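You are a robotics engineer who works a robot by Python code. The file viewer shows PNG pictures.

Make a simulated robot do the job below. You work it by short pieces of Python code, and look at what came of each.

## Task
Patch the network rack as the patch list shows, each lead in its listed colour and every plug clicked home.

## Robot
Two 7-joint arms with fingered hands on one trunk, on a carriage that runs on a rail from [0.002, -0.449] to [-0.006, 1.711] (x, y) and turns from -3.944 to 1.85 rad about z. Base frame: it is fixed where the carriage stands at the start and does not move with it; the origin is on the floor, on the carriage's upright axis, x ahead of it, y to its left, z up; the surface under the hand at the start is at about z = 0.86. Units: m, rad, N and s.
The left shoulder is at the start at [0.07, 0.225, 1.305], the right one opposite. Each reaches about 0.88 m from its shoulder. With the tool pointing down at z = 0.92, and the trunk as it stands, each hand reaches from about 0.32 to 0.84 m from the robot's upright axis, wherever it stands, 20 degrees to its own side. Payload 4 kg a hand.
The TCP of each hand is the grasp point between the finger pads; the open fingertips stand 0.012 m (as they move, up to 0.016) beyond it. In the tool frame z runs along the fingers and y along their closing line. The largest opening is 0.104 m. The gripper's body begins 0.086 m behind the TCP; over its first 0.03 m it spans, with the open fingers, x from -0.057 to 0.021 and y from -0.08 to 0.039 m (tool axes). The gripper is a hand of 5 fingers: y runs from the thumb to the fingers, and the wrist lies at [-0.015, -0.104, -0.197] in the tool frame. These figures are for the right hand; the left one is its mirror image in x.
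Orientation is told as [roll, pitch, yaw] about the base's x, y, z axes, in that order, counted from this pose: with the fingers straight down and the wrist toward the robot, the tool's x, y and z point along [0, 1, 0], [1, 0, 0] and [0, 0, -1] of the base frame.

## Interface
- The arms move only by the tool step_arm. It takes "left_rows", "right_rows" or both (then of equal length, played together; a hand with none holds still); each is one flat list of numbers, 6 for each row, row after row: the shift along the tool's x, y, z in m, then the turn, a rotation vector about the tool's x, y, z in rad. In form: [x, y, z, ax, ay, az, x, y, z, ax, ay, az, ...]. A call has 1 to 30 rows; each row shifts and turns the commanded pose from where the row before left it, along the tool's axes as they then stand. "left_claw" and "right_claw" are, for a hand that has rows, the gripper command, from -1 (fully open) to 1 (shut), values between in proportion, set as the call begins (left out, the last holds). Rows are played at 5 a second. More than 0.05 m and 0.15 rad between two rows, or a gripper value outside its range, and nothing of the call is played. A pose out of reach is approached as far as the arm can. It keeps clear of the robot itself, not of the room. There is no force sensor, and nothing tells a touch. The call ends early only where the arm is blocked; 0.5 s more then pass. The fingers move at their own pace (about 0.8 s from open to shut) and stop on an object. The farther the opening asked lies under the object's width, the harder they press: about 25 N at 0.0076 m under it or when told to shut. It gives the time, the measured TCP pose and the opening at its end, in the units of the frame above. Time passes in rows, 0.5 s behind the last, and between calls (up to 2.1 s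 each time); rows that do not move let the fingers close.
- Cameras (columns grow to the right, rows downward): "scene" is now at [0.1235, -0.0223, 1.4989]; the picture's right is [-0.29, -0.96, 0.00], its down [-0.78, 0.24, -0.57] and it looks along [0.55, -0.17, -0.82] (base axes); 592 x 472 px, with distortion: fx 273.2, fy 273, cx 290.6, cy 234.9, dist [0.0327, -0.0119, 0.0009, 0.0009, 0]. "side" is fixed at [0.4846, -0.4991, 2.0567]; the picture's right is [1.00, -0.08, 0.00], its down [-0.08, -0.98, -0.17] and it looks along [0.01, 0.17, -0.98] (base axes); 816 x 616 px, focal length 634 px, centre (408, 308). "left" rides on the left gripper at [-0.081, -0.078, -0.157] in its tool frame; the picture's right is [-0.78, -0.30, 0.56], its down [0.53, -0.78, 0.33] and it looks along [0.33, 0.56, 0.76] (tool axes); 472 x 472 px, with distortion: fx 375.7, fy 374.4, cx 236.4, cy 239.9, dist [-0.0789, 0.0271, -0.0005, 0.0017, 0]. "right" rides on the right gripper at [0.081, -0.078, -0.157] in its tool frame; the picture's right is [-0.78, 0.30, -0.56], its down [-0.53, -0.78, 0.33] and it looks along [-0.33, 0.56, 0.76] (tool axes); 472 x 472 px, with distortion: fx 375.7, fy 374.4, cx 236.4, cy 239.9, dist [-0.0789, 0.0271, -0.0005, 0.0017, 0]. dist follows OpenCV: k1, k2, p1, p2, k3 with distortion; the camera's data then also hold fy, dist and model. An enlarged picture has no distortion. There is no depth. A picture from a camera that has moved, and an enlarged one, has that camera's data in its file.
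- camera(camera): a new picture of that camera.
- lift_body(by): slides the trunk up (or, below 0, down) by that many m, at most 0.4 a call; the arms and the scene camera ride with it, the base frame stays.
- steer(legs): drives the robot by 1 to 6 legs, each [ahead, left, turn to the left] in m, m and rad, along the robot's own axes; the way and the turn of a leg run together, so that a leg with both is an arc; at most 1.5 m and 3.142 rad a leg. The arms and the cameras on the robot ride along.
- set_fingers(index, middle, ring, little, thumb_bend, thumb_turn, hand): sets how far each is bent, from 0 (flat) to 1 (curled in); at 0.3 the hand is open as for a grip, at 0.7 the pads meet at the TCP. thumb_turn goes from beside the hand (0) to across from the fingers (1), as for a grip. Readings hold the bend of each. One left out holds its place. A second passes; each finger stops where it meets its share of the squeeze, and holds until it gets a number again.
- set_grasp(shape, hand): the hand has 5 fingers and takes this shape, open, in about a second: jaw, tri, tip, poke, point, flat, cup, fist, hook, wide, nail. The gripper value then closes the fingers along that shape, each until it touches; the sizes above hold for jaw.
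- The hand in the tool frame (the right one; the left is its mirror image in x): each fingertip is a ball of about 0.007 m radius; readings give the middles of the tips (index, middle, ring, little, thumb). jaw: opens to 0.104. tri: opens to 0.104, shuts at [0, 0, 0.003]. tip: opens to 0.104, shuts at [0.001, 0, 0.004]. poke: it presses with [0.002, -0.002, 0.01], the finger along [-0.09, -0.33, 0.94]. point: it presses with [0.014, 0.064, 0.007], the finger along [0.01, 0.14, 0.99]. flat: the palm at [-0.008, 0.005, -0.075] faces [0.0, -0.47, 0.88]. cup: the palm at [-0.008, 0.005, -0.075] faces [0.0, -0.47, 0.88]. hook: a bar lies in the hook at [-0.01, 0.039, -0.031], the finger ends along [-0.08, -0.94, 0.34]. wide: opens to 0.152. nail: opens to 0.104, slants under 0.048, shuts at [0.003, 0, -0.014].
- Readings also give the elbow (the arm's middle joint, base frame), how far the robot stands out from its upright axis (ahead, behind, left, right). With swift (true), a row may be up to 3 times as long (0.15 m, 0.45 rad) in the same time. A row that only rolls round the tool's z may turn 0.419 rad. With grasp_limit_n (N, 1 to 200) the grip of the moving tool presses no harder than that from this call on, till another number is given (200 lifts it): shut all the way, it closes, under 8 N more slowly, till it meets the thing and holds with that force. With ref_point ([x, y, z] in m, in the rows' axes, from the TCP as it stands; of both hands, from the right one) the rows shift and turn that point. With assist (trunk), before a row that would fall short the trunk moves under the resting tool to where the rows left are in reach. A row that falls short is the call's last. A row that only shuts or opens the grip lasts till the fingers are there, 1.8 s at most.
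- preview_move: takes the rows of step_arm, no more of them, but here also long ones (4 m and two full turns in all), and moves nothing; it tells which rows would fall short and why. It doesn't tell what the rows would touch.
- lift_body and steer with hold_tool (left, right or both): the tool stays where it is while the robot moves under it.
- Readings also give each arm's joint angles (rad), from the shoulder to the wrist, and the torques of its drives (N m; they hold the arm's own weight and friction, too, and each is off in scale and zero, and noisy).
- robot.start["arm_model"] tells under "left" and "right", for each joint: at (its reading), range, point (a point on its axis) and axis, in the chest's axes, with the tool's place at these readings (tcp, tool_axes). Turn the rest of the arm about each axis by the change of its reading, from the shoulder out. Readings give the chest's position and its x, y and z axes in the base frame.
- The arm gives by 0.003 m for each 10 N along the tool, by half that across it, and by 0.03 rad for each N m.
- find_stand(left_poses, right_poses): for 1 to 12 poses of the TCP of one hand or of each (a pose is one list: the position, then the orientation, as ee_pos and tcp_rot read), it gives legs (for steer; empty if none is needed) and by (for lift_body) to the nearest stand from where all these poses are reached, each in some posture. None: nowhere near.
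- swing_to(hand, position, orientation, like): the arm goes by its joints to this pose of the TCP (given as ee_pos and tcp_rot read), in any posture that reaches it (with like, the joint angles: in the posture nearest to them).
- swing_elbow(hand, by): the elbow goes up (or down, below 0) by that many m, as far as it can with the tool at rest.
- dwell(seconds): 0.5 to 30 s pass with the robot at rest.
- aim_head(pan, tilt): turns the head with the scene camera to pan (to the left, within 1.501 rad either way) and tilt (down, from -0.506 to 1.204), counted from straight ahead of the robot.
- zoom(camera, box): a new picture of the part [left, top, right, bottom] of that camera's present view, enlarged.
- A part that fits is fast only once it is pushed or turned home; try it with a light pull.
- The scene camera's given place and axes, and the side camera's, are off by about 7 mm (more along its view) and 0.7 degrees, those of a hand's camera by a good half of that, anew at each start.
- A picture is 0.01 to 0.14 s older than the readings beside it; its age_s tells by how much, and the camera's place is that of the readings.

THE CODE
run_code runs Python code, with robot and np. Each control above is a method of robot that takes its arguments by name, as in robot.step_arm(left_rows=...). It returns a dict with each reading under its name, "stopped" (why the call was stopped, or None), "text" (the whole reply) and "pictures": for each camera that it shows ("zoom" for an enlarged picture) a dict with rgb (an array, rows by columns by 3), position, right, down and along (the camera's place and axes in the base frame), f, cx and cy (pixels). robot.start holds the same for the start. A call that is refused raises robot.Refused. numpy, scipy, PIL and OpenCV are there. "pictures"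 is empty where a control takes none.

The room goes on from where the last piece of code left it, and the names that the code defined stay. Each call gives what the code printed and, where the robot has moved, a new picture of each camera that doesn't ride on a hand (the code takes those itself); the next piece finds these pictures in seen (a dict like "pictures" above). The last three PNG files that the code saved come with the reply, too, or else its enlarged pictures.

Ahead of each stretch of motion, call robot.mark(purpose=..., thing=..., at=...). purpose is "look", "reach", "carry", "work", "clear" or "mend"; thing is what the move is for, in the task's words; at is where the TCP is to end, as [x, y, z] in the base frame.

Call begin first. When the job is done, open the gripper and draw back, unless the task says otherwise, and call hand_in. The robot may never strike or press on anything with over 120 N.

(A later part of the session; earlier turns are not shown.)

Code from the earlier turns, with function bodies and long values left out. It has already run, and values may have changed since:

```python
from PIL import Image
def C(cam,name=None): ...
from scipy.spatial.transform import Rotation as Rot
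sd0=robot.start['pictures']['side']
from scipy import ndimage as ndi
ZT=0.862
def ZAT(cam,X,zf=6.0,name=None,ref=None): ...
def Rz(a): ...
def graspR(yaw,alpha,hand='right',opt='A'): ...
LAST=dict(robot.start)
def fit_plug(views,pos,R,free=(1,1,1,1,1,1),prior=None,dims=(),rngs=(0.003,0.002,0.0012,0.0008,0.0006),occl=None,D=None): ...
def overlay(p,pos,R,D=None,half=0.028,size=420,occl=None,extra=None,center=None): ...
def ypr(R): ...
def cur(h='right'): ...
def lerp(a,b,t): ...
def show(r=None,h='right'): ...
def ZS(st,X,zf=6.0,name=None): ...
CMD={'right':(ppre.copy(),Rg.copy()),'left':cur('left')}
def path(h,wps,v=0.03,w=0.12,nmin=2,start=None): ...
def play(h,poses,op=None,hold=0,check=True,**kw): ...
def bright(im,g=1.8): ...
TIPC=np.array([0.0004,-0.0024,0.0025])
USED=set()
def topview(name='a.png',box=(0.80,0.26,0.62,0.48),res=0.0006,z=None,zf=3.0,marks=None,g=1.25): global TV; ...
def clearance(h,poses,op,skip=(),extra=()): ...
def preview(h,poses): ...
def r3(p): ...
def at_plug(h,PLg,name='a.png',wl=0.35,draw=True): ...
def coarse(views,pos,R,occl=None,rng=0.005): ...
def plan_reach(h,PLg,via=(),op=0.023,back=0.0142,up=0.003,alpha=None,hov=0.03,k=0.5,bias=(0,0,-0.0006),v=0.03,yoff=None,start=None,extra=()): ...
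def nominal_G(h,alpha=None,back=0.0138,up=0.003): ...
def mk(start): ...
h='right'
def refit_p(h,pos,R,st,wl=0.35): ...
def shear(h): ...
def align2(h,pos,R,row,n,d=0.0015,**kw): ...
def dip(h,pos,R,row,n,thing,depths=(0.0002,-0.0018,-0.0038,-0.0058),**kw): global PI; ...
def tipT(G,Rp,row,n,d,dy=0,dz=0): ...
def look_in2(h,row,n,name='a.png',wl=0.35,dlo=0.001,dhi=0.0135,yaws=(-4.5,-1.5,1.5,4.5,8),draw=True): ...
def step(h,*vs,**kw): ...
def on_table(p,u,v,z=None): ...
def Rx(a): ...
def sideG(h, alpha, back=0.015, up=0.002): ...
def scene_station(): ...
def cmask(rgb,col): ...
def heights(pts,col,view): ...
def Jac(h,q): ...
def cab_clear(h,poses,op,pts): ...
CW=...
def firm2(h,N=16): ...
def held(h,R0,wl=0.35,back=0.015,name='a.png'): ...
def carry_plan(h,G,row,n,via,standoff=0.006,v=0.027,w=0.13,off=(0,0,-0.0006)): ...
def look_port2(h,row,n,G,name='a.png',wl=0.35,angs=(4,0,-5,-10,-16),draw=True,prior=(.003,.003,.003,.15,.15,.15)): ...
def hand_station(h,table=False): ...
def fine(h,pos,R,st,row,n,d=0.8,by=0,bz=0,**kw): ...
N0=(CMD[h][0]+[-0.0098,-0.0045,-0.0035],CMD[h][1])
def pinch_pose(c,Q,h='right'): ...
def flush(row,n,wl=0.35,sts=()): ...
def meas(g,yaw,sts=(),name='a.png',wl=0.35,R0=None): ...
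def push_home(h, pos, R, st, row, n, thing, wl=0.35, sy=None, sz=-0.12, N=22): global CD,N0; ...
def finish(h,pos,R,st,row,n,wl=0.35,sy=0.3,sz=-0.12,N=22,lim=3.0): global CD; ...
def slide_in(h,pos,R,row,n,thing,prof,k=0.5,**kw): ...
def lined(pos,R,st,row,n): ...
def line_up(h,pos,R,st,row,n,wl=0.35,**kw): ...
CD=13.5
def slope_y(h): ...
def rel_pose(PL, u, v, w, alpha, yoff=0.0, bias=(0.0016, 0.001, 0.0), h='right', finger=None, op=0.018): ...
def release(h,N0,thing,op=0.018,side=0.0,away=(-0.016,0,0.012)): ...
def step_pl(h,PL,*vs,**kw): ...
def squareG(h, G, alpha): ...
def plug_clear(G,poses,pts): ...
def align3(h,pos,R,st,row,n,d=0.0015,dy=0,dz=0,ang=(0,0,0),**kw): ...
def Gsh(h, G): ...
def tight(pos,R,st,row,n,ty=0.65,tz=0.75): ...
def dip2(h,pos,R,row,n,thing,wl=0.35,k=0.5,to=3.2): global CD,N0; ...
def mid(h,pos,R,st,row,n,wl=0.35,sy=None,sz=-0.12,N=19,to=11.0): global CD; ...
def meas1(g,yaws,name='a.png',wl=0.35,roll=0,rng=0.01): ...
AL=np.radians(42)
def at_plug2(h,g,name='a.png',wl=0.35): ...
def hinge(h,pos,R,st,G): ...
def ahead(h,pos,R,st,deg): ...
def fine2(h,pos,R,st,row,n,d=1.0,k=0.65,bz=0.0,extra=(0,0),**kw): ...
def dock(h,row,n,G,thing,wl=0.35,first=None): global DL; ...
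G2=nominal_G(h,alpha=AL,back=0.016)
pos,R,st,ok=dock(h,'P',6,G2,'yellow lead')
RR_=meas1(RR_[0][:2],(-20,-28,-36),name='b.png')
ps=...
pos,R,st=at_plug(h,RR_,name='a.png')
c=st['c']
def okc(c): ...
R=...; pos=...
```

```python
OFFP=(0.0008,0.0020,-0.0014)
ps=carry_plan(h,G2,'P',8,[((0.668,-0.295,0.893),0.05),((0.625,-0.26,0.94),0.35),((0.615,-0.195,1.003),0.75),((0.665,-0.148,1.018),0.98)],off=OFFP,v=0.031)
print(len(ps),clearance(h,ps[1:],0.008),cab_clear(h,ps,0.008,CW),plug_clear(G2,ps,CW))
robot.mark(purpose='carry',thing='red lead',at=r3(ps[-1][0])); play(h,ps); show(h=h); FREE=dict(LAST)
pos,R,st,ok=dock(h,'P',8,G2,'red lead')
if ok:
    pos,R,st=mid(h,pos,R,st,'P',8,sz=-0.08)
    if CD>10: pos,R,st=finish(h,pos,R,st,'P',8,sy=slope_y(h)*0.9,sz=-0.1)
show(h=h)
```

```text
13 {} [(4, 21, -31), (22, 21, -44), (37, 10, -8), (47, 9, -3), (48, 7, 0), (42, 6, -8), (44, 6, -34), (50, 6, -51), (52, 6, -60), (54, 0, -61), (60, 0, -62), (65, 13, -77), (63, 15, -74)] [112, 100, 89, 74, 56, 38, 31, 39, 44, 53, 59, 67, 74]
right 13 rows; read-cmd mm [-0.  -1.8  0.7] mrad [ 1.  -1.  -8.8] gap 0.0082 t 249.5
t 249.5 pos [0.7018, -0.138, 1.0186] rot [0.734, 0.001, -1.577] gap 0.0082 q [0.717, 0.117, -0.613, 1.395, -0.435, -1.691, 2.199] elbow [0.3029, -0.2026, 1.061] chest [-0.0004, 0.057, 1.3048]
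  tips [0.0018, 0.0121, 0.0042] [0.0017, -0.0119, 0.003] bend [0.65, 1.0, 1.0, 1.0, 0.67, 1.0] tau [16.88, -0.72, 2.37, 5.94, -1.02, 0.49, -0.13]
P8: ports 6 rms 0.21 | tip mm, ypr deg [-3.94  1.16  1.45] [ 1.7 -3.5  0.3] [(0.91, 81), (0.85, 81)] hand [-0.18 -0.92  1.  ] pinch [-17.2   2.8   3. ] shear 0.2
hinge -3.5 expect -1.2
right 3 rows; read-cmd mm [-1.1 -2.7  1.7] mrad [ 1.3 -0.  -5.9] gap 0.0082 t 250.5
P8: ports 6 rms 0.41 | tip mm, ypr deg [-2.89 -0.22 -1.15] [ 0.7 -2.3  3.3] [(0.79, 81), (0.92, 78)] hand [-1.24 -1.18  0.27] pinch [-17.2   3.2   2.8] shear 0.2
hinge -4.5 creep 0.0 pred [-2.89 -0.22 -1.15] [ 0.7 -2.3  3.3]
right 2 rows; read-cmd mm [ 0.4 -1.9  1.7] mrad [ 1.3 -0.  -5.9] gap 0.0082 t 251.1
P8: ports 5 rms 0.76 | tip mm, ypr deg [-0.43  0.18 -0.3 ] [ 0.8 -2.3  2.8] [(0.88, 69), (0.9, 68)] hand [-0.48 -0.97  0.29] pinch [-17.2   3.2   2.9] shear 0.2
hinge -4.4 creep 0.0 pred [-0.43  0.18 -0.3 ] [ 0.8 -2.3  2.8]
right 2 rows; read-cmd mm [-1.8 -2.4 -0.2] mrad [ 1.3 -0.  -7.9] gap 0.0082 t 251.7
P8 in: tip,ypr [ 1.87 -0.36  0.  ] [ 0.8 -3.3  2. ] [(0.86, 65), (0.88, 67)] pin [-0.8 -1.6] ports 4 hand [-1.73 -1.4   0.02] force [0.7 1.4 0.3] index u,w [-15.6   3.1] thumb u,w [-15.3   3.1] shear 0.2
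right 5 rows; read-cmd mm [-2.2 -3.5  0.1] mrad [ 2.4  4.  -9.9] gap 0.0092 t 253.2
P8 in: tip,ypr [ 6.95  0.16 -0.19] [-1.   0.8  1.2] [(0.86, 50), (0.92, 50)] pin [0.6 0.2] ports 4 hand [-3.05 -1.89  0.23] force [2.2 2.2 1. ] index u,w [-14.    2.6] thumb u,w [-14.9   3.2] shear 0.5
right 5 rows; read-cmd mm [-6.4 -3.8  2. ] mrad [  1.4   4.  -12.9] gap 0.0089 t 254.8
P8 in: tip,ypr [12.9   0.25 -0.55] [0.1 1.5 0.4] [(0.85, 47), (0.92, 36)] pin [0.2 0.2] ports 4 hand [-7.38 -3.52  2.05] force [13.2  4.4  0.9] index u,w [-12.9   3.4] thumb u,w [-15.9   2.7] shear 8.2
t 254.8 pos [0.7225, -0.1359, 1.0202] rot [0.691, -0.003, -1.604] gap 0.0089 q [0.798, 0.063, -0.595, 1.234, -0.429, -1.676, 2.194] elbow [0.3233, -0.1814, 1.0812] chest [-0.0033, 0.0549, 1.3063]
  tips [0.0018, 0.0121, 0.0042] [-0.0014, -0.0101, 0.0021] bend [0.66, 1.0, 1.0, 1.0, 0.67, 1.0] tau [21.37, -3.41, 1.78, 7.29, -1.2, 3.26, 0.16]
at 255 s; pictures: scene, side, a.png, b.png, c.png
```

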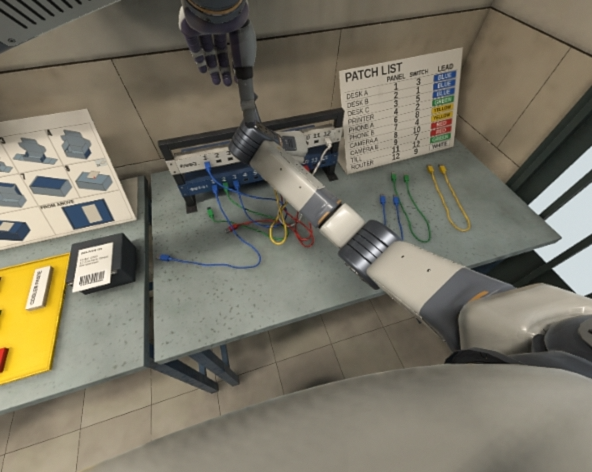

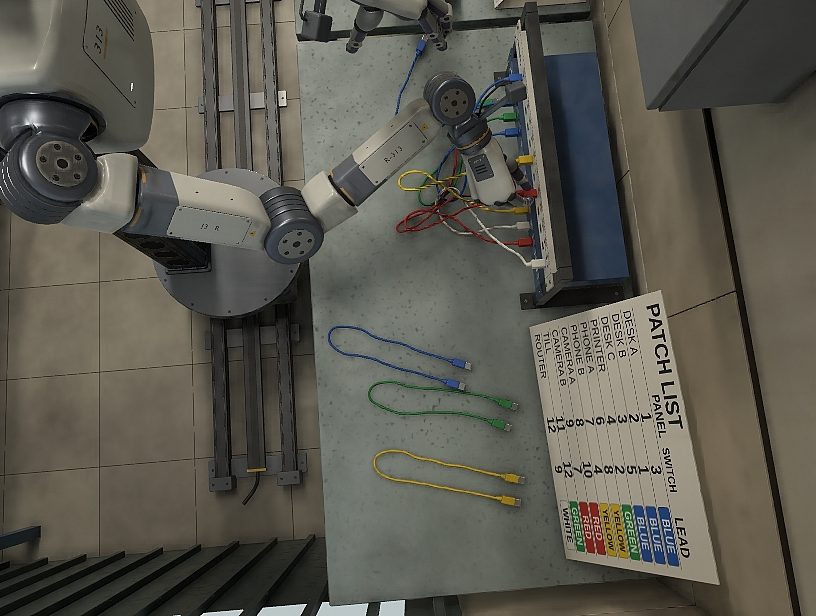

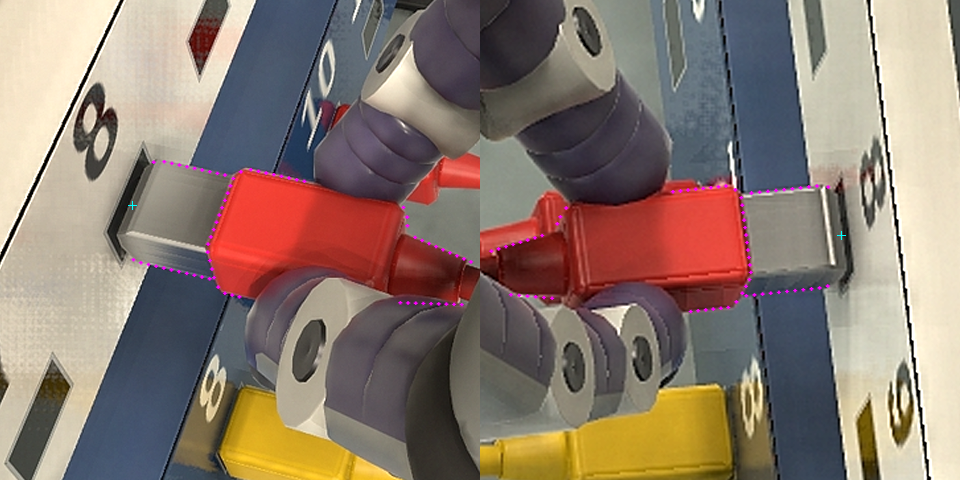

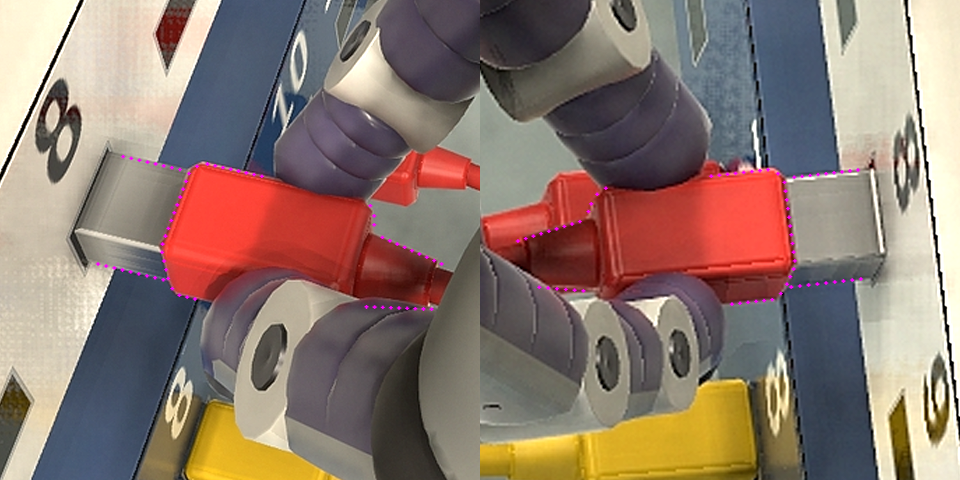

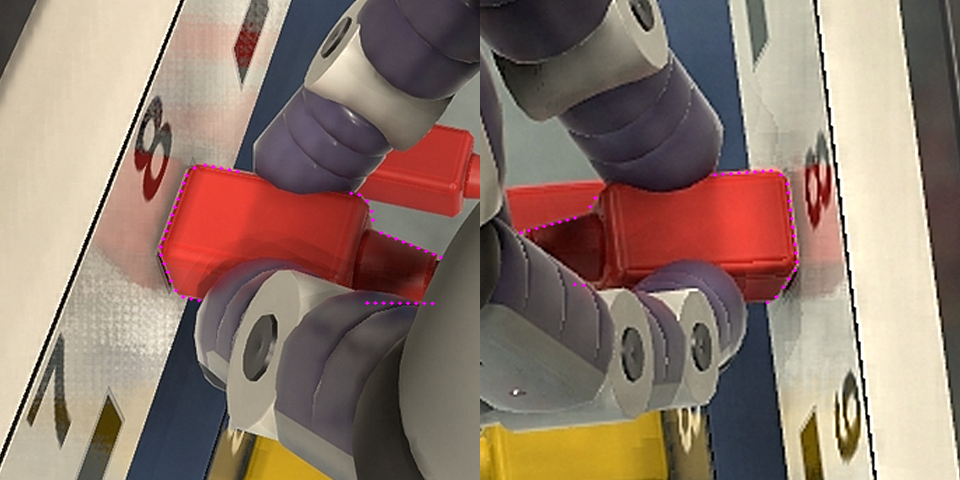

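```python
USED.add(('P',8))
release(h,N0,'red lead',op=0.02,away=(-0.014,0,0.02))
H=pinch_pose((0.535,-0.04,1.045),graspR(np.radians(70),AL)); a0=CMD[h]
ps=path(h,[pinch_pose((0.64,-0.125,1.055),lerp(a0,H,0.25)[1]),H],v=0.033); print(clearance(h,ps,0.02))
robot.mark(purpose='reach',thing='red lead',at=r3(H[0])); play(h,ps); show(h=h)
ss=scene_station(); print(len(ss['ports']),ss.get('rms'))
topview('a.png',box=(0.76,0.28,0.46,0.34),res=0.00042,zf=4)
sv=ZS(ss,np.array([0.63,0.02,0.91]),3.6); Image.fromarray(bright(sv['rgb'],1.2)).resize((1184,944),Image.BICUBIC).save('b.png')
b=C('right'); Image.fromarray(bright(b['rgb'],1.25)).resize((944,944),Image.BICUBIC).save('c.png')
_=flush('P',8)
```

```text
right 2 rows; read-cmd mm [-1.  -0.4 -1.1] mrad [ 3.3 -1.1 -3.9] gap 0.0088 t 255.7
right 4 rows; read-cmd mm [-1.1 -1.7  1.4] mrad [ 3.3 -1.1 -5.9] gap 0.0195 t 257.7
{}
right 14 rows; read-cmd mm [-0.2 -1.3  0.2] mrad [ 1.4 -4.8 -9.9] gap 0.0195 t 260.9
t 260.9 pos [0.5364, -0.044, 1.0468] rot [0.736, -0.004, -0.359] gap 0.0195 q [0.401, 0.611, -0.581, 2.169, 0.384, -1.206, 1.473] elbow [0.1934, -0.358, 1.0504] chest [0.0002, 0.0568, 1.3056]
  tips [-0.0005, 0.0162, 0.004] [-0.0008, -0.0176, 0.0031] bend [0.62, 0.93, 0.95, 0.96, 0.62, 1.0] tau [10.0, 3.5, 4.7, 5.6, -0.69, 1.02, -0.09]
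12 0.13513066895027603
P 8 [12.7   0.04 -0.02] [-0.5  0.1  1.7] [(0.82, 80)]
at 261 s; pictures: scene, side, a.png, b.png, c.png
```

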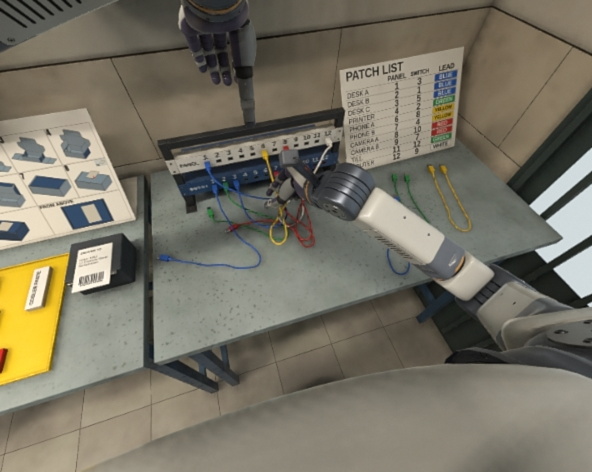

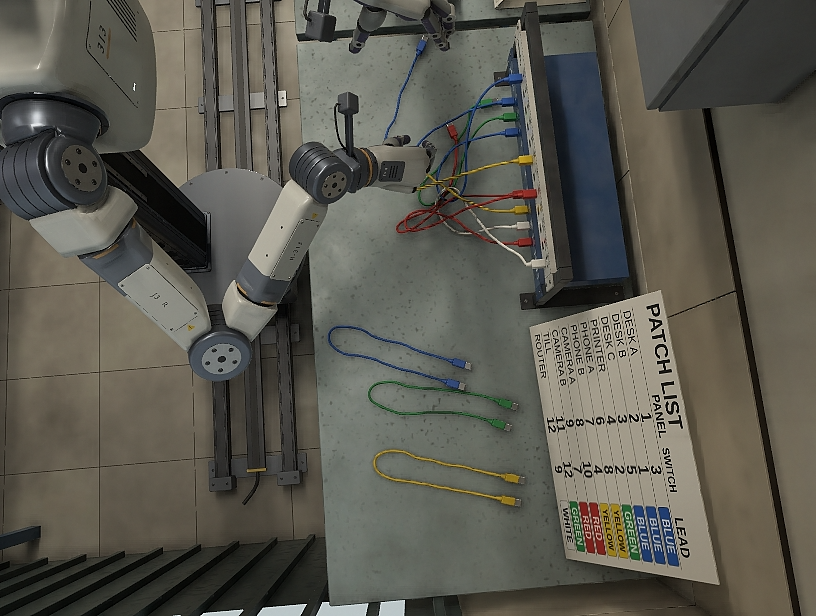

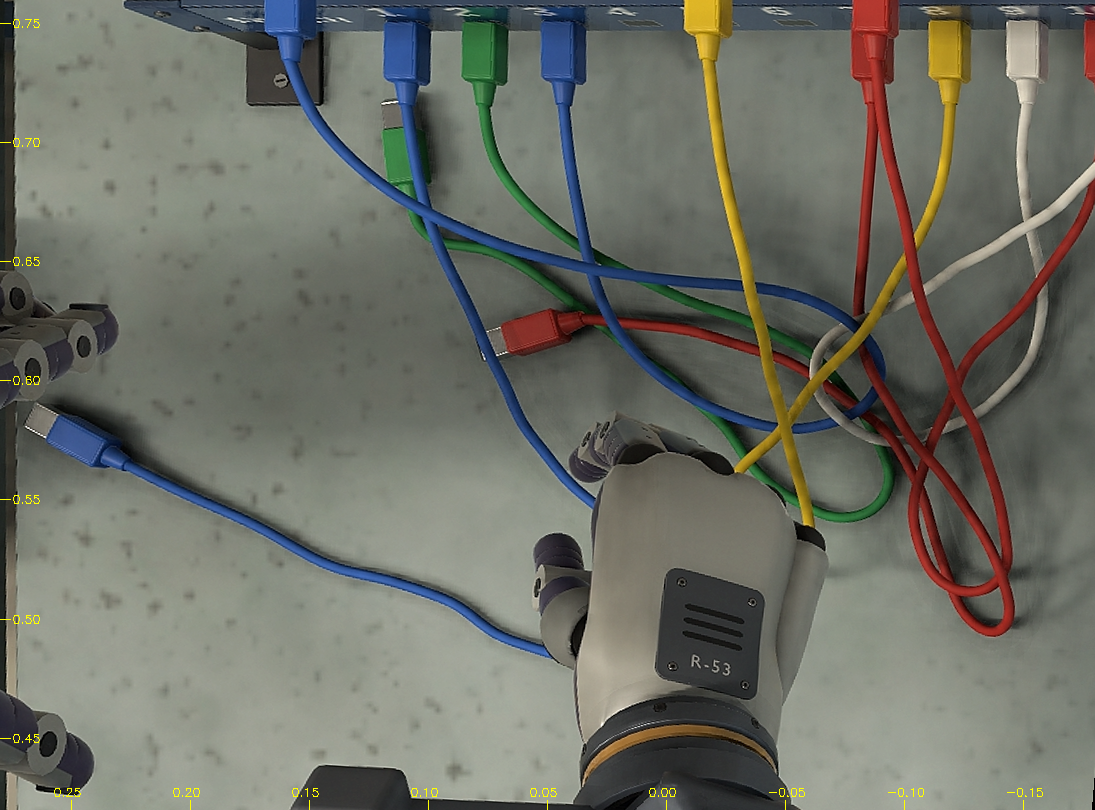

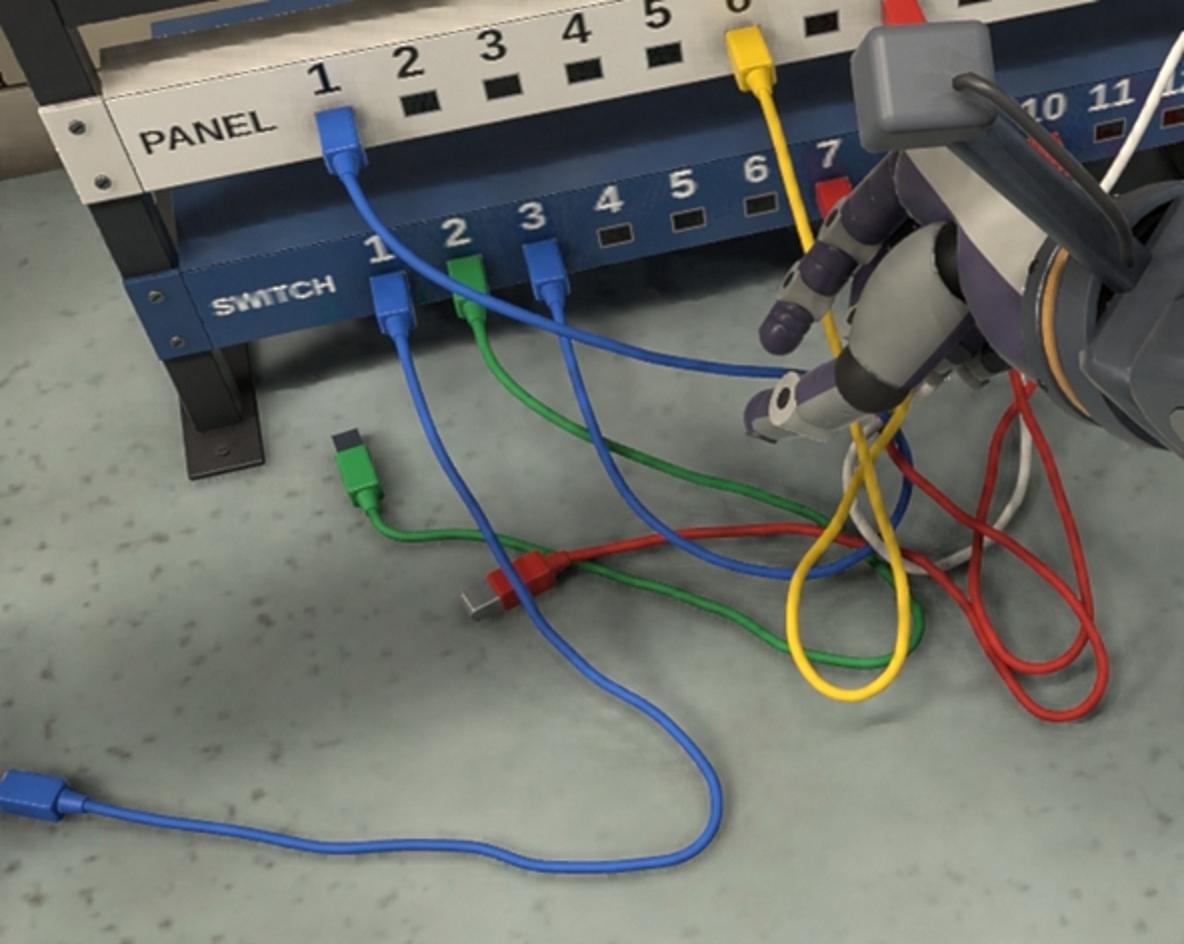

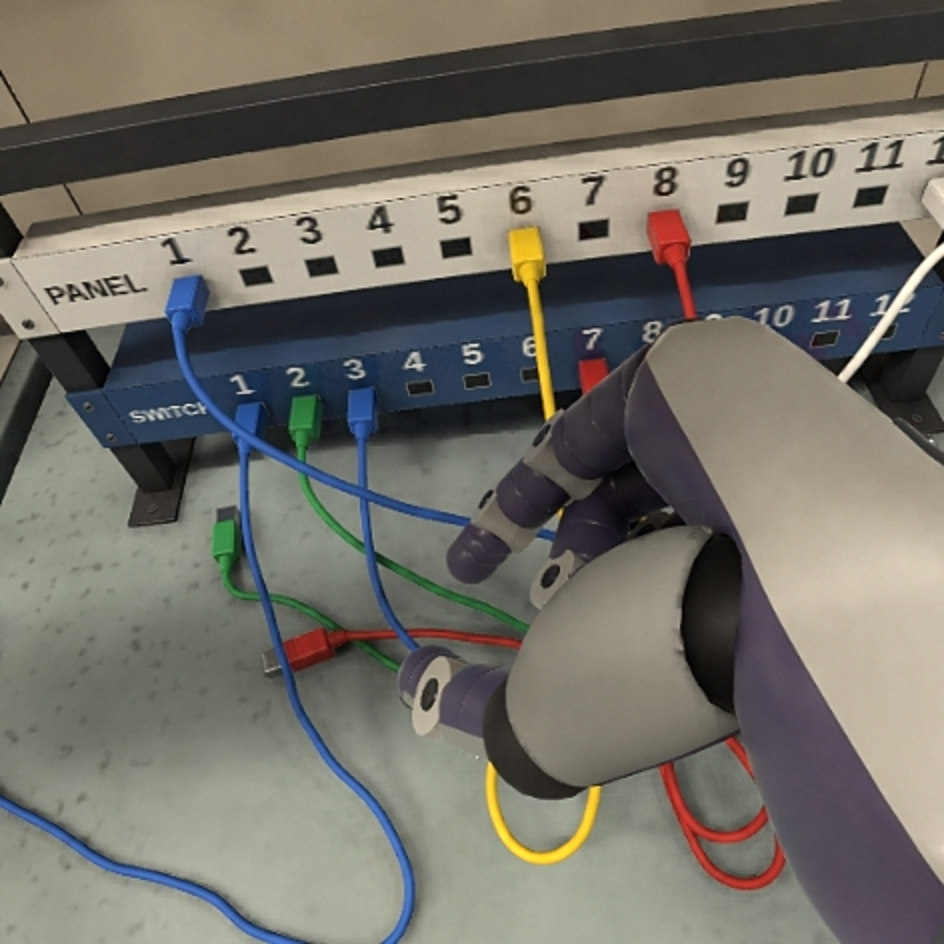

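```python
hs=hand_station(h); print(len(hs['ports']),hs['rms'])
g=TV(503,338); vw=[ZAT('side',g,6,ref=sd0),ZS(ss,g,6),ZS(hs,g,5)]
best=None
for pit in (5,18,30):
  for rl in (0,25,-25,90):
    R0=Rot.from_euler('ZYX',np.radians([107,pit,rl])).as_matrix(); g2=coarse(vw,g+[0,0,0.003],R0)
    o=fit_plug(vw,g2,R0,prior=(.005,.005,.005,.3,.3,.2)); sc=sum(a for a,b in o[3])
    if best is None or sc>best[0]: best=(sc,o)
pos,R=best[1][:2]; print(pos,np.degrees(ypr(R)),best[1][3]); RLp=(pos,R)
Image.fromarray(np.hstack([overlay(p,pos,R,size=400,half=0.034) for p in vw])).save('a.png')
hv=ZS(hs,np.array([0.64,0.03,0.9]),2.0)
print('blueL'); W1=heights([(410,130),(425,200),(445,262),(475,325),(497,375),(520,425),(560,477)],'blue',sv)
print('S3'); W2=heights([(570,150),(582,235),(598,295),(625,345),(670,387),(730,417),(800,428)],'blue',sv)
print('P1'); W3=heights([(320,125),(380,183),(470,232),(540,257),(640,277),(740,287),(820,303)],'blue',sv)
print('green'); W4=heights([(440,243),(500,255),(560,290),(640,355),(700,408),(520,205),(600,257),(700,307)],'green',sv)
print('red'); W5=heights([(610,321),(660,327),(720,342),(790,366)],'red',sv)
print('yellow'); W6=heights([(715,110),(735,220),(758,320),(780,410),(800,490)],'yellow',sv)
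```

```text
0 None
[0.6182 0.0678 0.8659] [106.3863   2.351  -25.8034] [(0.72, 109), (0.53, 113), (0.5, 111)]
blueL
(410, 130) [0.695 0.078 0.929] [0.687 0.056 0.973]
(425, 200) [0.668 0.077 0.921] [0.658 0.043 0.988]
(445, 262) [0.644 0.071 0.915] [0.633 0.03  0.999] [0.63  0.019 1.02 ]
(475, 325) [0.62  0.064 0.905] [0.609 0.019 0.998] [0.608 0.013 1.009]
(497, 375) [0.6   0.058 0.899] [0.592 0.017 0.984] [0.588 0.001 1.018]
(520, 425) [0.58  0.053 0.891] [0.574 0.014 0.973] [ 0.569 -0.013  1.028]
(560, 477) [0.559 0.04  0.883] [0.554 0.003 0.963] [ 0.55  -0.032  1.038]
S3
(570, 150) [0.687 0.015 0.927]
(582, 235) [0.655 0.015 0.917] [ 0.649 -0.002  0.956]
(598, 295) [0.631 0.012 0.909] [ 0.624 -0.016  0.971]
(625, 345) [0.612 0.005 0.902] [ 0.603 -0.031  0.984]
(670, 387) [ 0.595 -0.011  0.894]
(730, 417) [ 0.584 -0.032  0.886]
(800, 428) [ 0.579 -0.06   0.883]
P1
(320, 125) [0.682 0.071 1.008]
(380, 183) [0.669 0.076 0.956] [0.663 0.055 0.997]
(470, 232) [0.659 0.072 0.893] [0.646 0.028 0.984] [0.643 0.018 1.004]
(540, 257) [0.641 0.017 0.949] [0.638 0.006 0.973]
(640, 277) [0.643 0.008 0.88 ] [ 0.633 -0.025  0.957]
(740, 287)
(820, 303)
green
(440, 243) [0.659 0.098 0.866] [0.644 0.046 0.97 ]
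(500, 255) [0.654 0.074 0.864] [0.643 0.035 0.944]
(560, 290)
(640, 355) [0.612 0.015 0.864] [ 0.605 -0.013  0.928]
(700, 408) [ 0.589 -0.011  0.865] [ 0.584 -0.039  0.932]
(520, 205) [0.666 0.037 0.923]
(600, 257)
(700, 307) [ 0.628 -0.023  0.894]
red
(610, 321) [0.626 0.026 0.868]
(660, 327) [0.623 0.003 0.871] [ 0.605 -0.065  1.031]
(720, 342) [ 0.616 -0.023  0.875]
(790, 366) [ 0.606 -0.054  0.879]
yellow
(715, 110) [ 0.688 -0.076  1.009]
(735, 220) [ 0.65  -0.076  0.991]
(758, 320) [ 0.614 -0.076  0.969]
(780, 410) [ 0.587 -0.05   0.879] [ 0.581 -0.077  0.948]
(800, 490) [ 0.551 -0.078  0.93 ]
at 261 s; pictures: a.png
```

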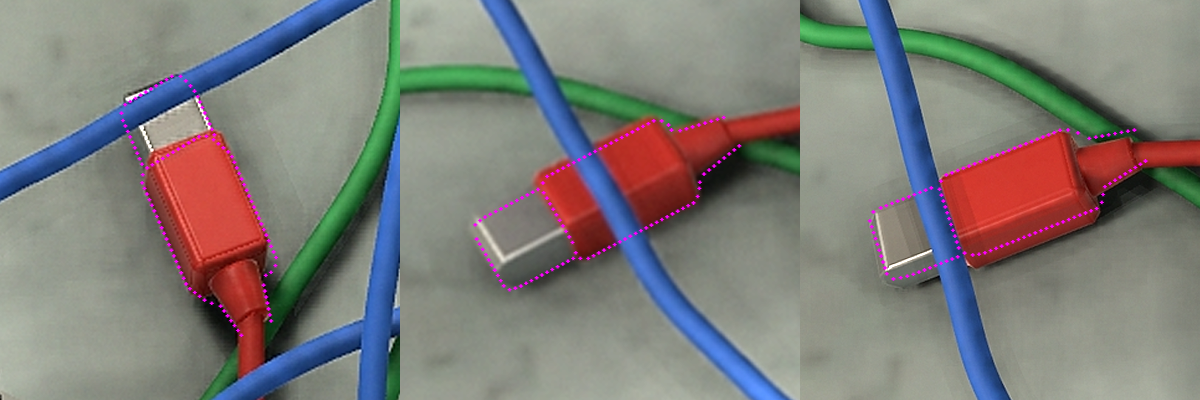

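```python
def col_occl(p,cols,grow=0.0012,base=None,at=None):
    M=np.zeros(p['rgb'].shape[:2],bool)
    for c_ in cols: M|=cmask(p['rgb'],c_)
    sc=p['f']/np.linalg.norm((at if at is not None else np.array([0.65,0,0.88]))-p['position']); M=ndi.binary_dilation(ndi.binary_opening(M,iterations=1),iterations=max(1,int(grow*sc)))
    def f(q):
        i,j=int(round(q[1])),int(round(q[0]))
        return bool((0<=i<M.shape[0] and 0<=j<M.shape[1] and M[i,j]) or (base is not None and base(q)))
    return f
oc=[col_occl(p,['blue'],at=g) for p in vw]
for use in ([0],[0,1]):
  best=None
  for pit in (0,6):
    R0=Rot.from_euler('ZYX',np.radians([106,pit,0])).as_matrix()
    o=fit_plug([vw[i] for i in use],np.array([0.6195,0.0672,ZT+0.006]),R0,occl=[oc[i] for i in use],prior=(.005,.005,.001,.06,.1,.2)); sc=sum(a for a,b in o[3])
    if best is None or sc>best[0]: best=(sc,o)
  pos,R=best[1][:2]; print(pos,np.degrees(ypr(R)),best[1][3])
RLp=(pos,R)
Image.fromarray(np.hstack([overlay(p,pos,R,size=400,half=0.034,occl=o_) for p,o_ in zip(vw,oc)])).save('a.png')
CB={'blueL':[(0.703,0.079,0.93),(0.668,0.077,0.921),(0.644,0.071,0.915),(0.62,0.064,0.905),(0.6,0.058,0.899),(0.58,0.053,0.891),(0.559,0.04,0.883),(0.53,0.01,0.868)],
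'S3':[(0.703,0.017,0.93),(0.655,0.015,0.917),(0.631,0.012,0.909),(0.612,0.005,0.902),(0.595,-0.011,0.894),(0.584,-0.032,0.886),(0.579,-0.06,0.883)],
'P1':[(0.703,0.079,1.015),(0.682,0.071,1.008),(0.663,0.055,0.997),(0.646,0.028,0.984),(0.638,0.006,0.973),(0.633,-0.025,0.957),(0.63,-0.06,0.945),(0.625,-0.09,0.935)],
'g2':[(0.659,0.098,0.864),(0.654,0.074,0.864),(0.638,0.047,0.864),(0.612,0.015,0.864),(0.589,-0.011,0.865)],
'S2':[(0.703,0.048,0.93),(0.666,0.037,0.923),(0.645,0.01,0.91),(0.628,-0.023,0.894)],
'P6':[(0.703,-0.076,1.015),(0.688,-0.076,1.009),(0.65,-0.076,0.991),(0.614,-0.076,0.969),(0.581,-0.077,0.948),(0.551,-0.078,0.93),(0.51,-0.07,0.90)]}
PLr=(pos,Rz(ypr(R)[0]))
for al in (42,34):
  for yo in (0,-12,-25):
    T=rel_pose(PLr,-0.0155,0,0.003,np.radians(al),yoff=yo,bias=(0,0,0)); print(al,yo,{k:cab_clear(h,[T],0.02,v)[0] for k,v in CB.items()})
```

```text
[0.6178 0.0681 0.8671] [105.5895   4.9319  -2.9356] [(0.88, 102)]
[0.6178 0.0681 0.8672] [106.1251   2.5815  -3.0158] [(0.85, 99), (0.7, 105)]
42 0 {'blueL': (13, 7, 11), 'S3': (0, 9, -5), 'P1': (-33, 20, -1), 'g2': (-2, 0, -5), 'S2': (-12, 4, 0), 'P6': (-27, 21, -15)}
42 -12 {'blueL': (8, 7, 10), 'S3': (-6, 4, -2), 'P1': (-12, 20, -1), 'g2': (-3, 0, -5), 'S2': (-10, 4, -3), 'P6': (-11, 21, -26)}
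42 -25 {'blueL': (3, 7, 10), 'S3': (-8, 4, -4), 'P1': (-3, 19, 11), 'g2': (-3, 0, -5), 'S2': (-6, 4, -6), 'P6': (0, 20, -2)}
34 0 {'blueL': (10, 7, 10), 'S3': (3, 12, 11), 'P1': (-26, 20, -8), 'g2': (-2, 0, -5), 'S2': (-7, 4, -2), 'P6': (-9, 21, -26)}
34 -12 {'blueL': (5, 7, 8), 'S3': (1, 14, 11), 'P1': (-11, 19, 9), 'g2': (-3, 0, -5), 'S2': (-6, 4, -4), 'P6': (4, 20, -1)}
34 -25 {'blueL': (0, 7, 8), 'S3': (-4, 14, 7), 'P1': (-4, 19, 9), 'g2': (-4, 0, -5), 'S2': (-5, 15, 7), 'P6': (13, 20, -9)}
at 261 s; pictures: a.png
```

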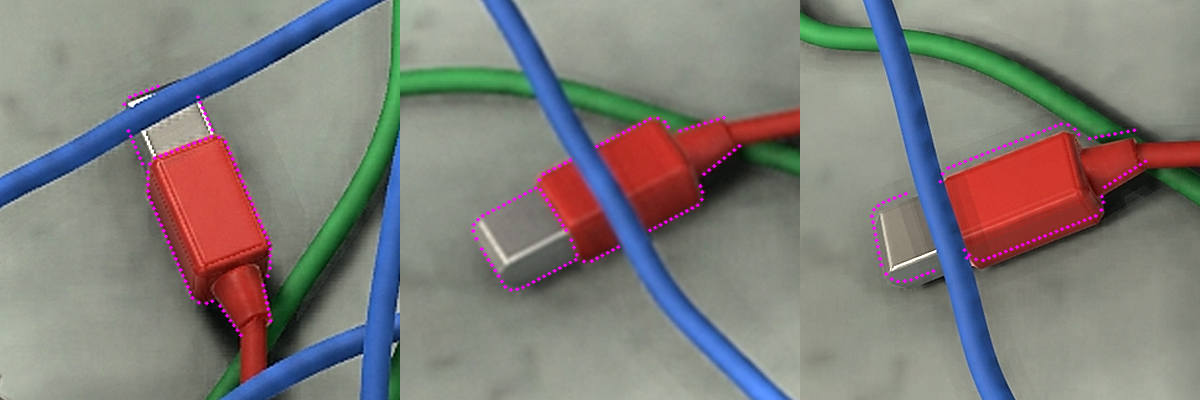

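```python
AL=np.radians(38); B0=(0.0012,0.0004,0.0)
T1=rel_pose(PLr,-0.0168,-0.0148,0.0055,AL,yoff=-8,finger='index',bias=B0); T2=rel_pose(PLr,-0.0168,-0.0115,0.0028,AL,yoff=-8,finger='index',bias=B0); a0=CMD[h]
c1=T1[0]+T1[1]@TIPC; print(c1)
ps=path(h,[pinch_pose(c1+[-0.035,-0.02,0.105],lerp(a0,T1,0.8)[1]),pinch_pose(c1+[-0.012,-0.009,0.04],T1[1]),pinch_pose(c1+[-0.001,-0.001,0.013],T1[1]),T1],v=0.024)+[lerp(T1,T2,0.5),T2]
print(len(ps),clearance(h,ps[1:],0.018,extra=[PLr])); preview(h,ps)
for k,v in CB.items(): print(k,cab_clear(h,ps[3:],0.018,v))
Image.new('RGB',(8,8)).save('n.png')
```

```text
[0.6191 0.0538 0.8726]
15 {'plug0': (-0.8, 13, 0), 'table': (0.8, 13, 6)}
15 rows: every row is in reach
blueL [(117, 0, -114), (98, 0, -99), (79, 0, -82), (60, 0, -61), (39, 0, -41), (19, 0, -20), (7, 0, -2), (-2, 6, 3), (5, 7, -2), (6, 7, 7), (6, 7, 7), (7, 7, 8)]
S3 [(106, 0, -108), (91, 0, -92), (76, 0, -76), (60, 0, -59), (43, 1, -47), (24, 13, -33), (6, 13, -15), (-5, 13, 1), (-4, 14, 2), (0, 12, 8), (1, 12, 9), (1, 4, -4)]
P1 [(60, 1, -52), (43, 1, -33), (28, 1, -17), (14, 3, -19), (-1, 3, 0), (-7, 4, -2), (-13, 17, -7), (-14, 18, 4), (-20, 19, 1), (-14, 20, -7), (-13, 20, -5), (-11, 20, -5)]
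g2 [(141, 0, -149), (128, 0, -136), (114, 0, -121), (96, 0, -104), (76, 0, -83), (55, 0, -63), (37, 0, -45), (22, 0, -30), (10, 0, -18), (1, 0, -8), (1, 0, -6), (1, 0, -5)]
S2 [(113, 0, -103), (97, 0, -86), (80, 0, -69), (63, 1, -60), (43, 1, -40), (26, 1, -21), (7, 13, -19), (-9, 13, -3), (-7, 16, -3), (-5, 4, -6), (-5, 4, -4), (-5, 4, -4)]
P6 [(59, 15, -59), (47, 15, -44), (39, 15, -28), (30, 17, -38), (15, 17, -20), (10, 17, -1), (4, 20, -29), (-2, 20, -16), (-3, 20, -5), (-4, 21, -31), (-4, 21, -32), (-5, 21, -30)]
at 261 s; pictures: scene, side, n.png
```

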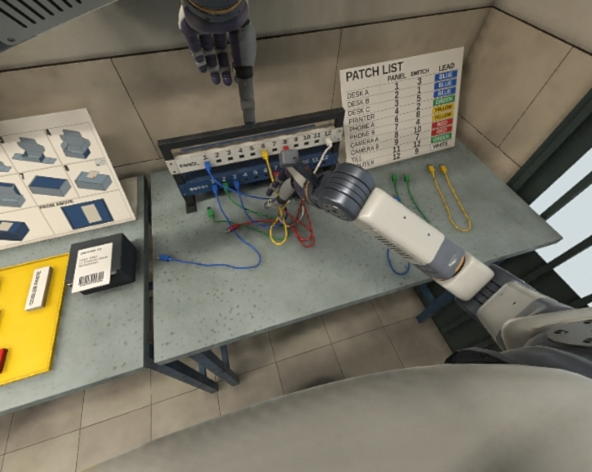

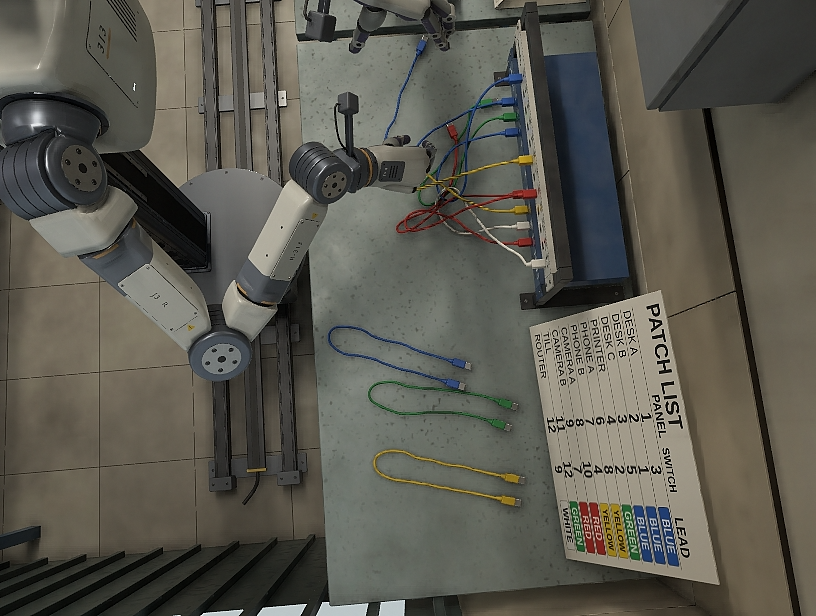

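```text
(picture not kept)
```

```python
ps=path(h,[pinch_pose(c1+[-0.035,-0.022,0.105],lerp(a0,T1,0.8)[1]),pinch_pose(c1+[-0.008,-0.014,0.036],T1[1]),pinch_pose(c1+[-0.0005,-0.003,0.012],T1[1]),T1],v=0.024)+[lerp(T1,T2,0.5),T2]
print(cab_clear(h,ps[3:],0.018,CB['blueL']))
robot.mark(purpose='reach',thing='red lead',at=r3(T2[0])); play(h,ps,op=0.018); show(h=h)
pos,R,st=at_plug2(h,(PLr[0]+PLr[1]@[0,0.0015,0],PLr[1])); c=st['c']
a=ZAT('side',np.array([0.62,0.02,0.9]),4.5,ref=sd0); Image.fromarray(bright(a['rgb'],1.3)).save('b.png')
b=C('right'); Image.fromarray(bright(b['rgb'],1.25)).resize((944,944),Image.BICUBIC).save('c.png')
```

```text
[(116, 0, -113), (97, 0, -98), (78, 0, -81), (59, 0, -60), (39, 0, -40), (22, 0, -19), (11, 6, -12), (3, 6, 3), (7, 7, -2), (6, 7, 7), (6, 7, 7), (7, 7, 8)]
right 15 rows; read-cmd mm [ 1.4 -1.   1.4] mrad [-2.2 -0.3 -7.8] gap 0.0183 t 264.3
t 264.3 pos [0.62, 0.0504, 0.873] rot [0.661, 0.0, 0.134] gap 0.0183 q [0.642, 0.354, -0.892, 1.286, 0.929, -0.644, 0.614] elbow [0.271, -0.274, 1.0525] chest [-0.0002, 0.0569, 1.3053]
  tips [0.0, 0.0164, 0.0046] [0.0004, -0.0177, 0.0038] bend [0.62, 0.93, 0.95, 0.96, 0.63, 1.0] tau [12.92, 1.03, 3.5, 5.41, 0.0, 0.52, -0.11]
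side fit [0.6189 0.0686 0.8671] [102.3   2.9  -0.3] [(0.59, 97)]
ports 0 None | pinch centre in plug frame mm [-15.3   5.4   4.7] yaw diff -2.8 moved [ 3.4  1.9 -0.1] [(0.84, 102)] hand [1.98 0.39 1.66] [-0.2 -1.  -9. ]
at 264 s; pictures: scene, side, a.png, b.png, c.png
```

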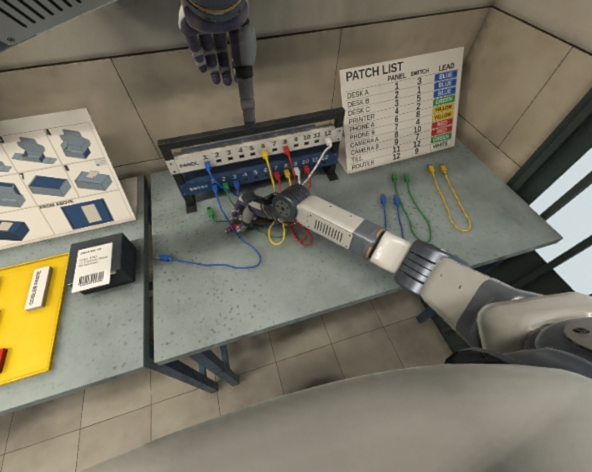

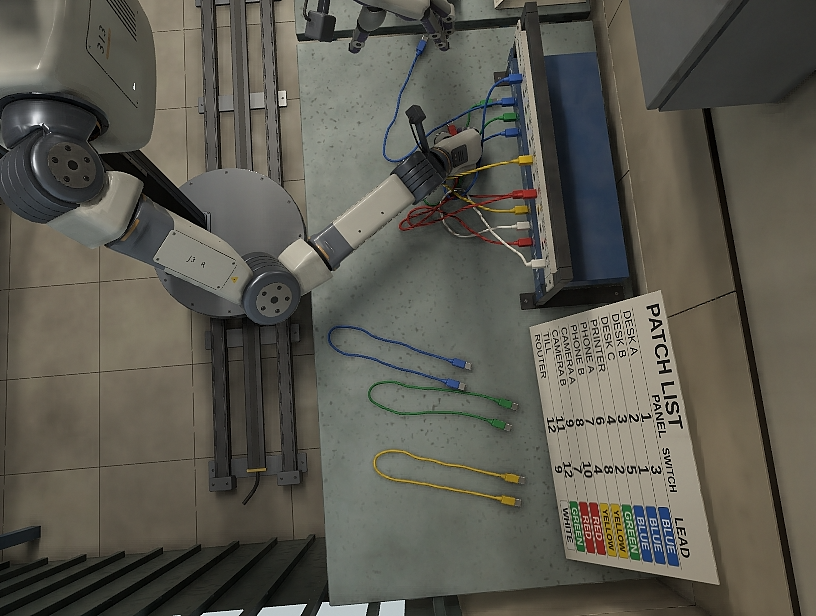

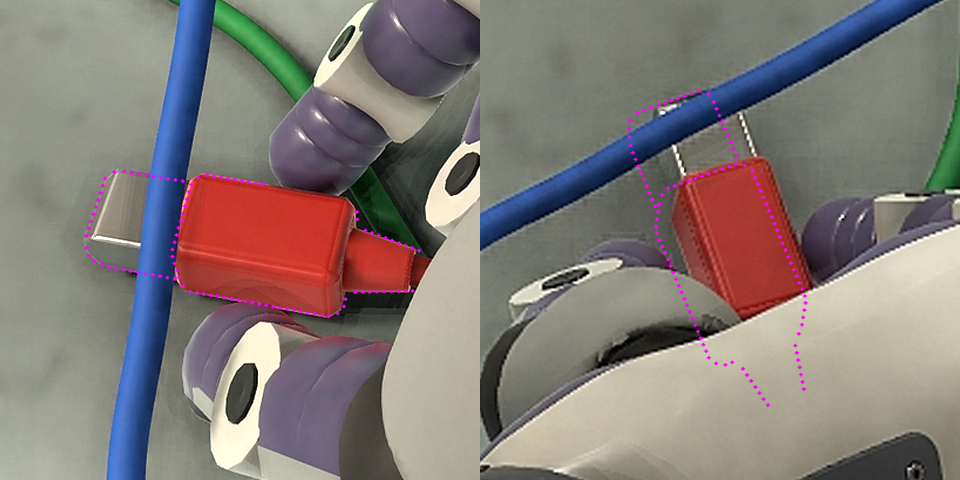

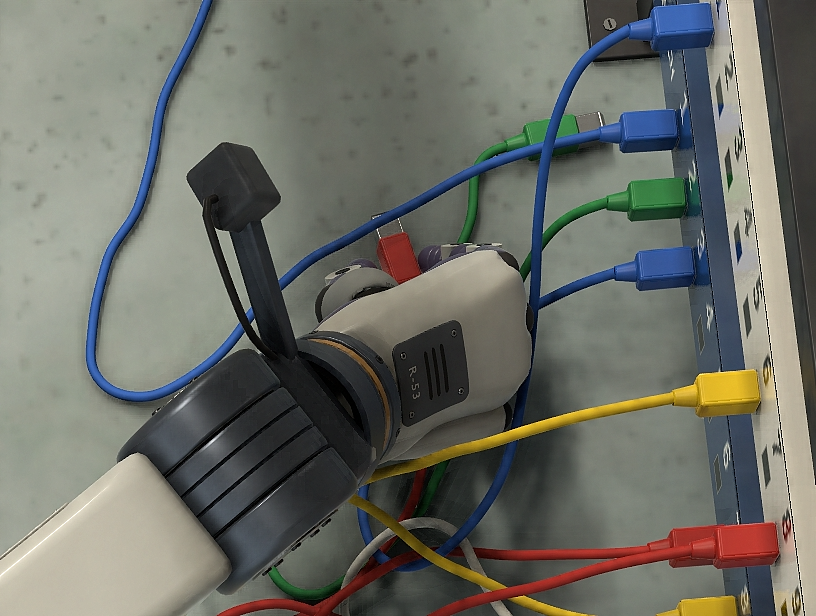

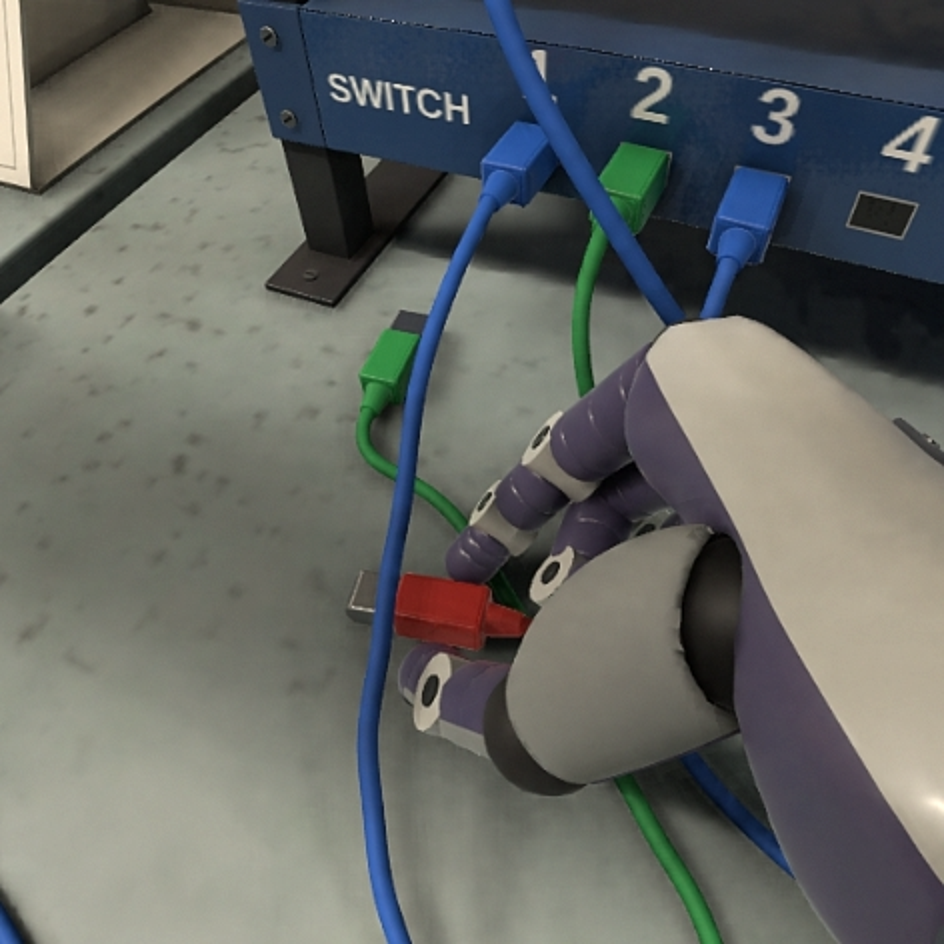

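```python
step_pl(h,PLr,(0,0.8,-1.3)); print(cur(h)[0]+cur(h)[1]@TIPC)
firm2(h,18); pos,R,G=held(h,Rz(np.radians(100)),name='a.png',back=0.015)
G2=nominal_G(h,alpha=AL,back=0.0155)
c0=CMD[h][0]+CMD[h][1]@TIPC
ps=carry_plan(h,G2,'P',9,[(c0+[-0.002,-0.012,0.024],0.03),(c0+[-0.03,-0.025,0.085],0.15),((0.565,-0.03,1.02),0.4),((0.585,-0.15,1.05),0.8),((0.625,-0.2,1.04),0.95),((0.675,-0.178,1.023),1.0)],off=OFFP,v=0.031)
print(len(ps),clearance(h,ps[1:],0.008)); preview(h,ps)
CB['P8']=[(0.703,-0.138,1.015),(0.68,-0.138,1.007),(0.64,-0.145,0.985),(0.60,-0.152,0.96),(0.56,-0.16,0.93)]
for k in ('blueL','P1','P6','P8'): print(k,cab_clear(h,ps,0.008,CB[k]),plug_clear(G2,ps,CB[k]))
```

```text
right 1 rows; read-cmd mm [ 1.4 -1.4  2. ] mrad [-2.2 -0.3 -7.8] gap 0.018 t 264.8
[0.6166 0.0513 0.8706]
right 1 rows; read-cmd mm [ 1.4 -1.4  2. ] mrad [-0.1 -1.  -8.8] gap 0.0063 t 266.0
t 266.0 pos [0.6192, 0.0498, 0.8723] rot [0.663, -0.001, 0.133] gap 0.0063 q [0.639, 0.358, -0.89, 1.288, 0.929, -0.644, 0.614] elbow [0.2687, -0.2763, 1.0534] chest [-0.0001, 0.0567, 1.3043]
  tips [0.0013, 0.0107, 0.004] [0.0001, -0.013, 0.0029] bend [0.67, 0.96, 0.98, 0.99, 0.67, 1.0] tau [13.22, 0.43, 3.11, 5.22, -0.09, 0.51, -0.11]
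sep 23.7 shear 2.9
held [0.6139 0.0664 0.8675] [103.2   8.9  -5.2] [(0.67, 78), (0.65, 79)] pinch [-14.6   0.5  -0.4] hand [ 1.57 -0.53  0.7 ] ports 0
22 {'P8b': (3.9, 20, 6), 'P8': (4.5, 20, 6)}
22 rows: every row is in reach
blueL [(11, 7, 0), (8, 6, 4), (13, 6, -12), (28, 0, -26), (48, 0, -48), (70, 0, -68), (96, 0, -89), (121, 6, -120), (141, 6, -135), (157, 6, -148), (173, 6, -159), (190, 6, -168), (207, 6, -177), (223, 6, -181), (238, 6, -181), (258, 6, -177), (268, 7, -188), (265, 7, -181), (254, 21, -262), (244, 21, -234), (236, 21, -228), (230, 21, -215)] [16, 2, -4, 16, 38, 59, 83, 108, 128, 145, 164, 185, 206, 227, 244, 263, 274, 272, 267, 260, 254, 248]
P1 [(-17, 19, 1), (-19, 18, 0), (-7, 17, -11), (2, 4, -7), (9, 3, -7), (26, 1, -6), (42, 1, -30), (60, 0, -39), (75, 0, -57), (86, 0, -75), (97, 0, -88), (106, 0, -102), (114, 6, -109), (119, 6, -114), (125, 6, -114), (132, 6, -109), (135, 6, -104), (127, 6, -98), (120, 6, -91), (117, 7, -102), (117, 7, -99), (114, 16, -99)] [94, 79, 64, 52, 47, 48, 52, 55, 63, 72, 83, 94, 102, 110, 119, 133, 141, 133, 124, 120, 120, 121]
P6 [(-9, 20, -5), (-8, 20, -17), (4, 20, -34), (2, 17, -9), (20, 17, -32), (26, 15, -23), (41, 15, -44), (59, 13, -61), (63, 1, -60), (63, 0, -58), (66, 0, -64), (75, 0, -67), (83, 6, -76), (91, 6, -75), (101, 6, -70), (112, 6, -60), (115, 6, -48), (103, 7, -56), (87, 7, -42), (75, 7, -31), (66, 7, -24), (59, 7, -19)] [133, 121, 110, 101, 94, 85, 75, 69, 67, 65, 60, 60, 68, 78, 92, 110, 119, 112, 100, 92, 86, 81]
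P8 [(54, 21, -31), (58, 21, -43), (63, 20, -27), (72, 17, -2), (75, 17, -26), (81, 17, -47), (90, 15, -38), (91, 15, -58), (94, 15, -74), (95, 13, -79), (89, 1, -68), (82, 0, -64), (75, 0, -67), (72, 0, -69), (72, 6, -70), (66, 6, -61), (61, 6, -51), (48, 6, -38), (32, 6, -24), (20, 6, -13), (11, 6, -5), (5, 6, -1)] [202, 192, 183, 176, 169, 160, 147, 134, 122, 109, 97, 85, 70, 61, 58, 57, 60, 51, 39, 30, 24, 19]
at 266 s; pictures: scene, side, a.png
```

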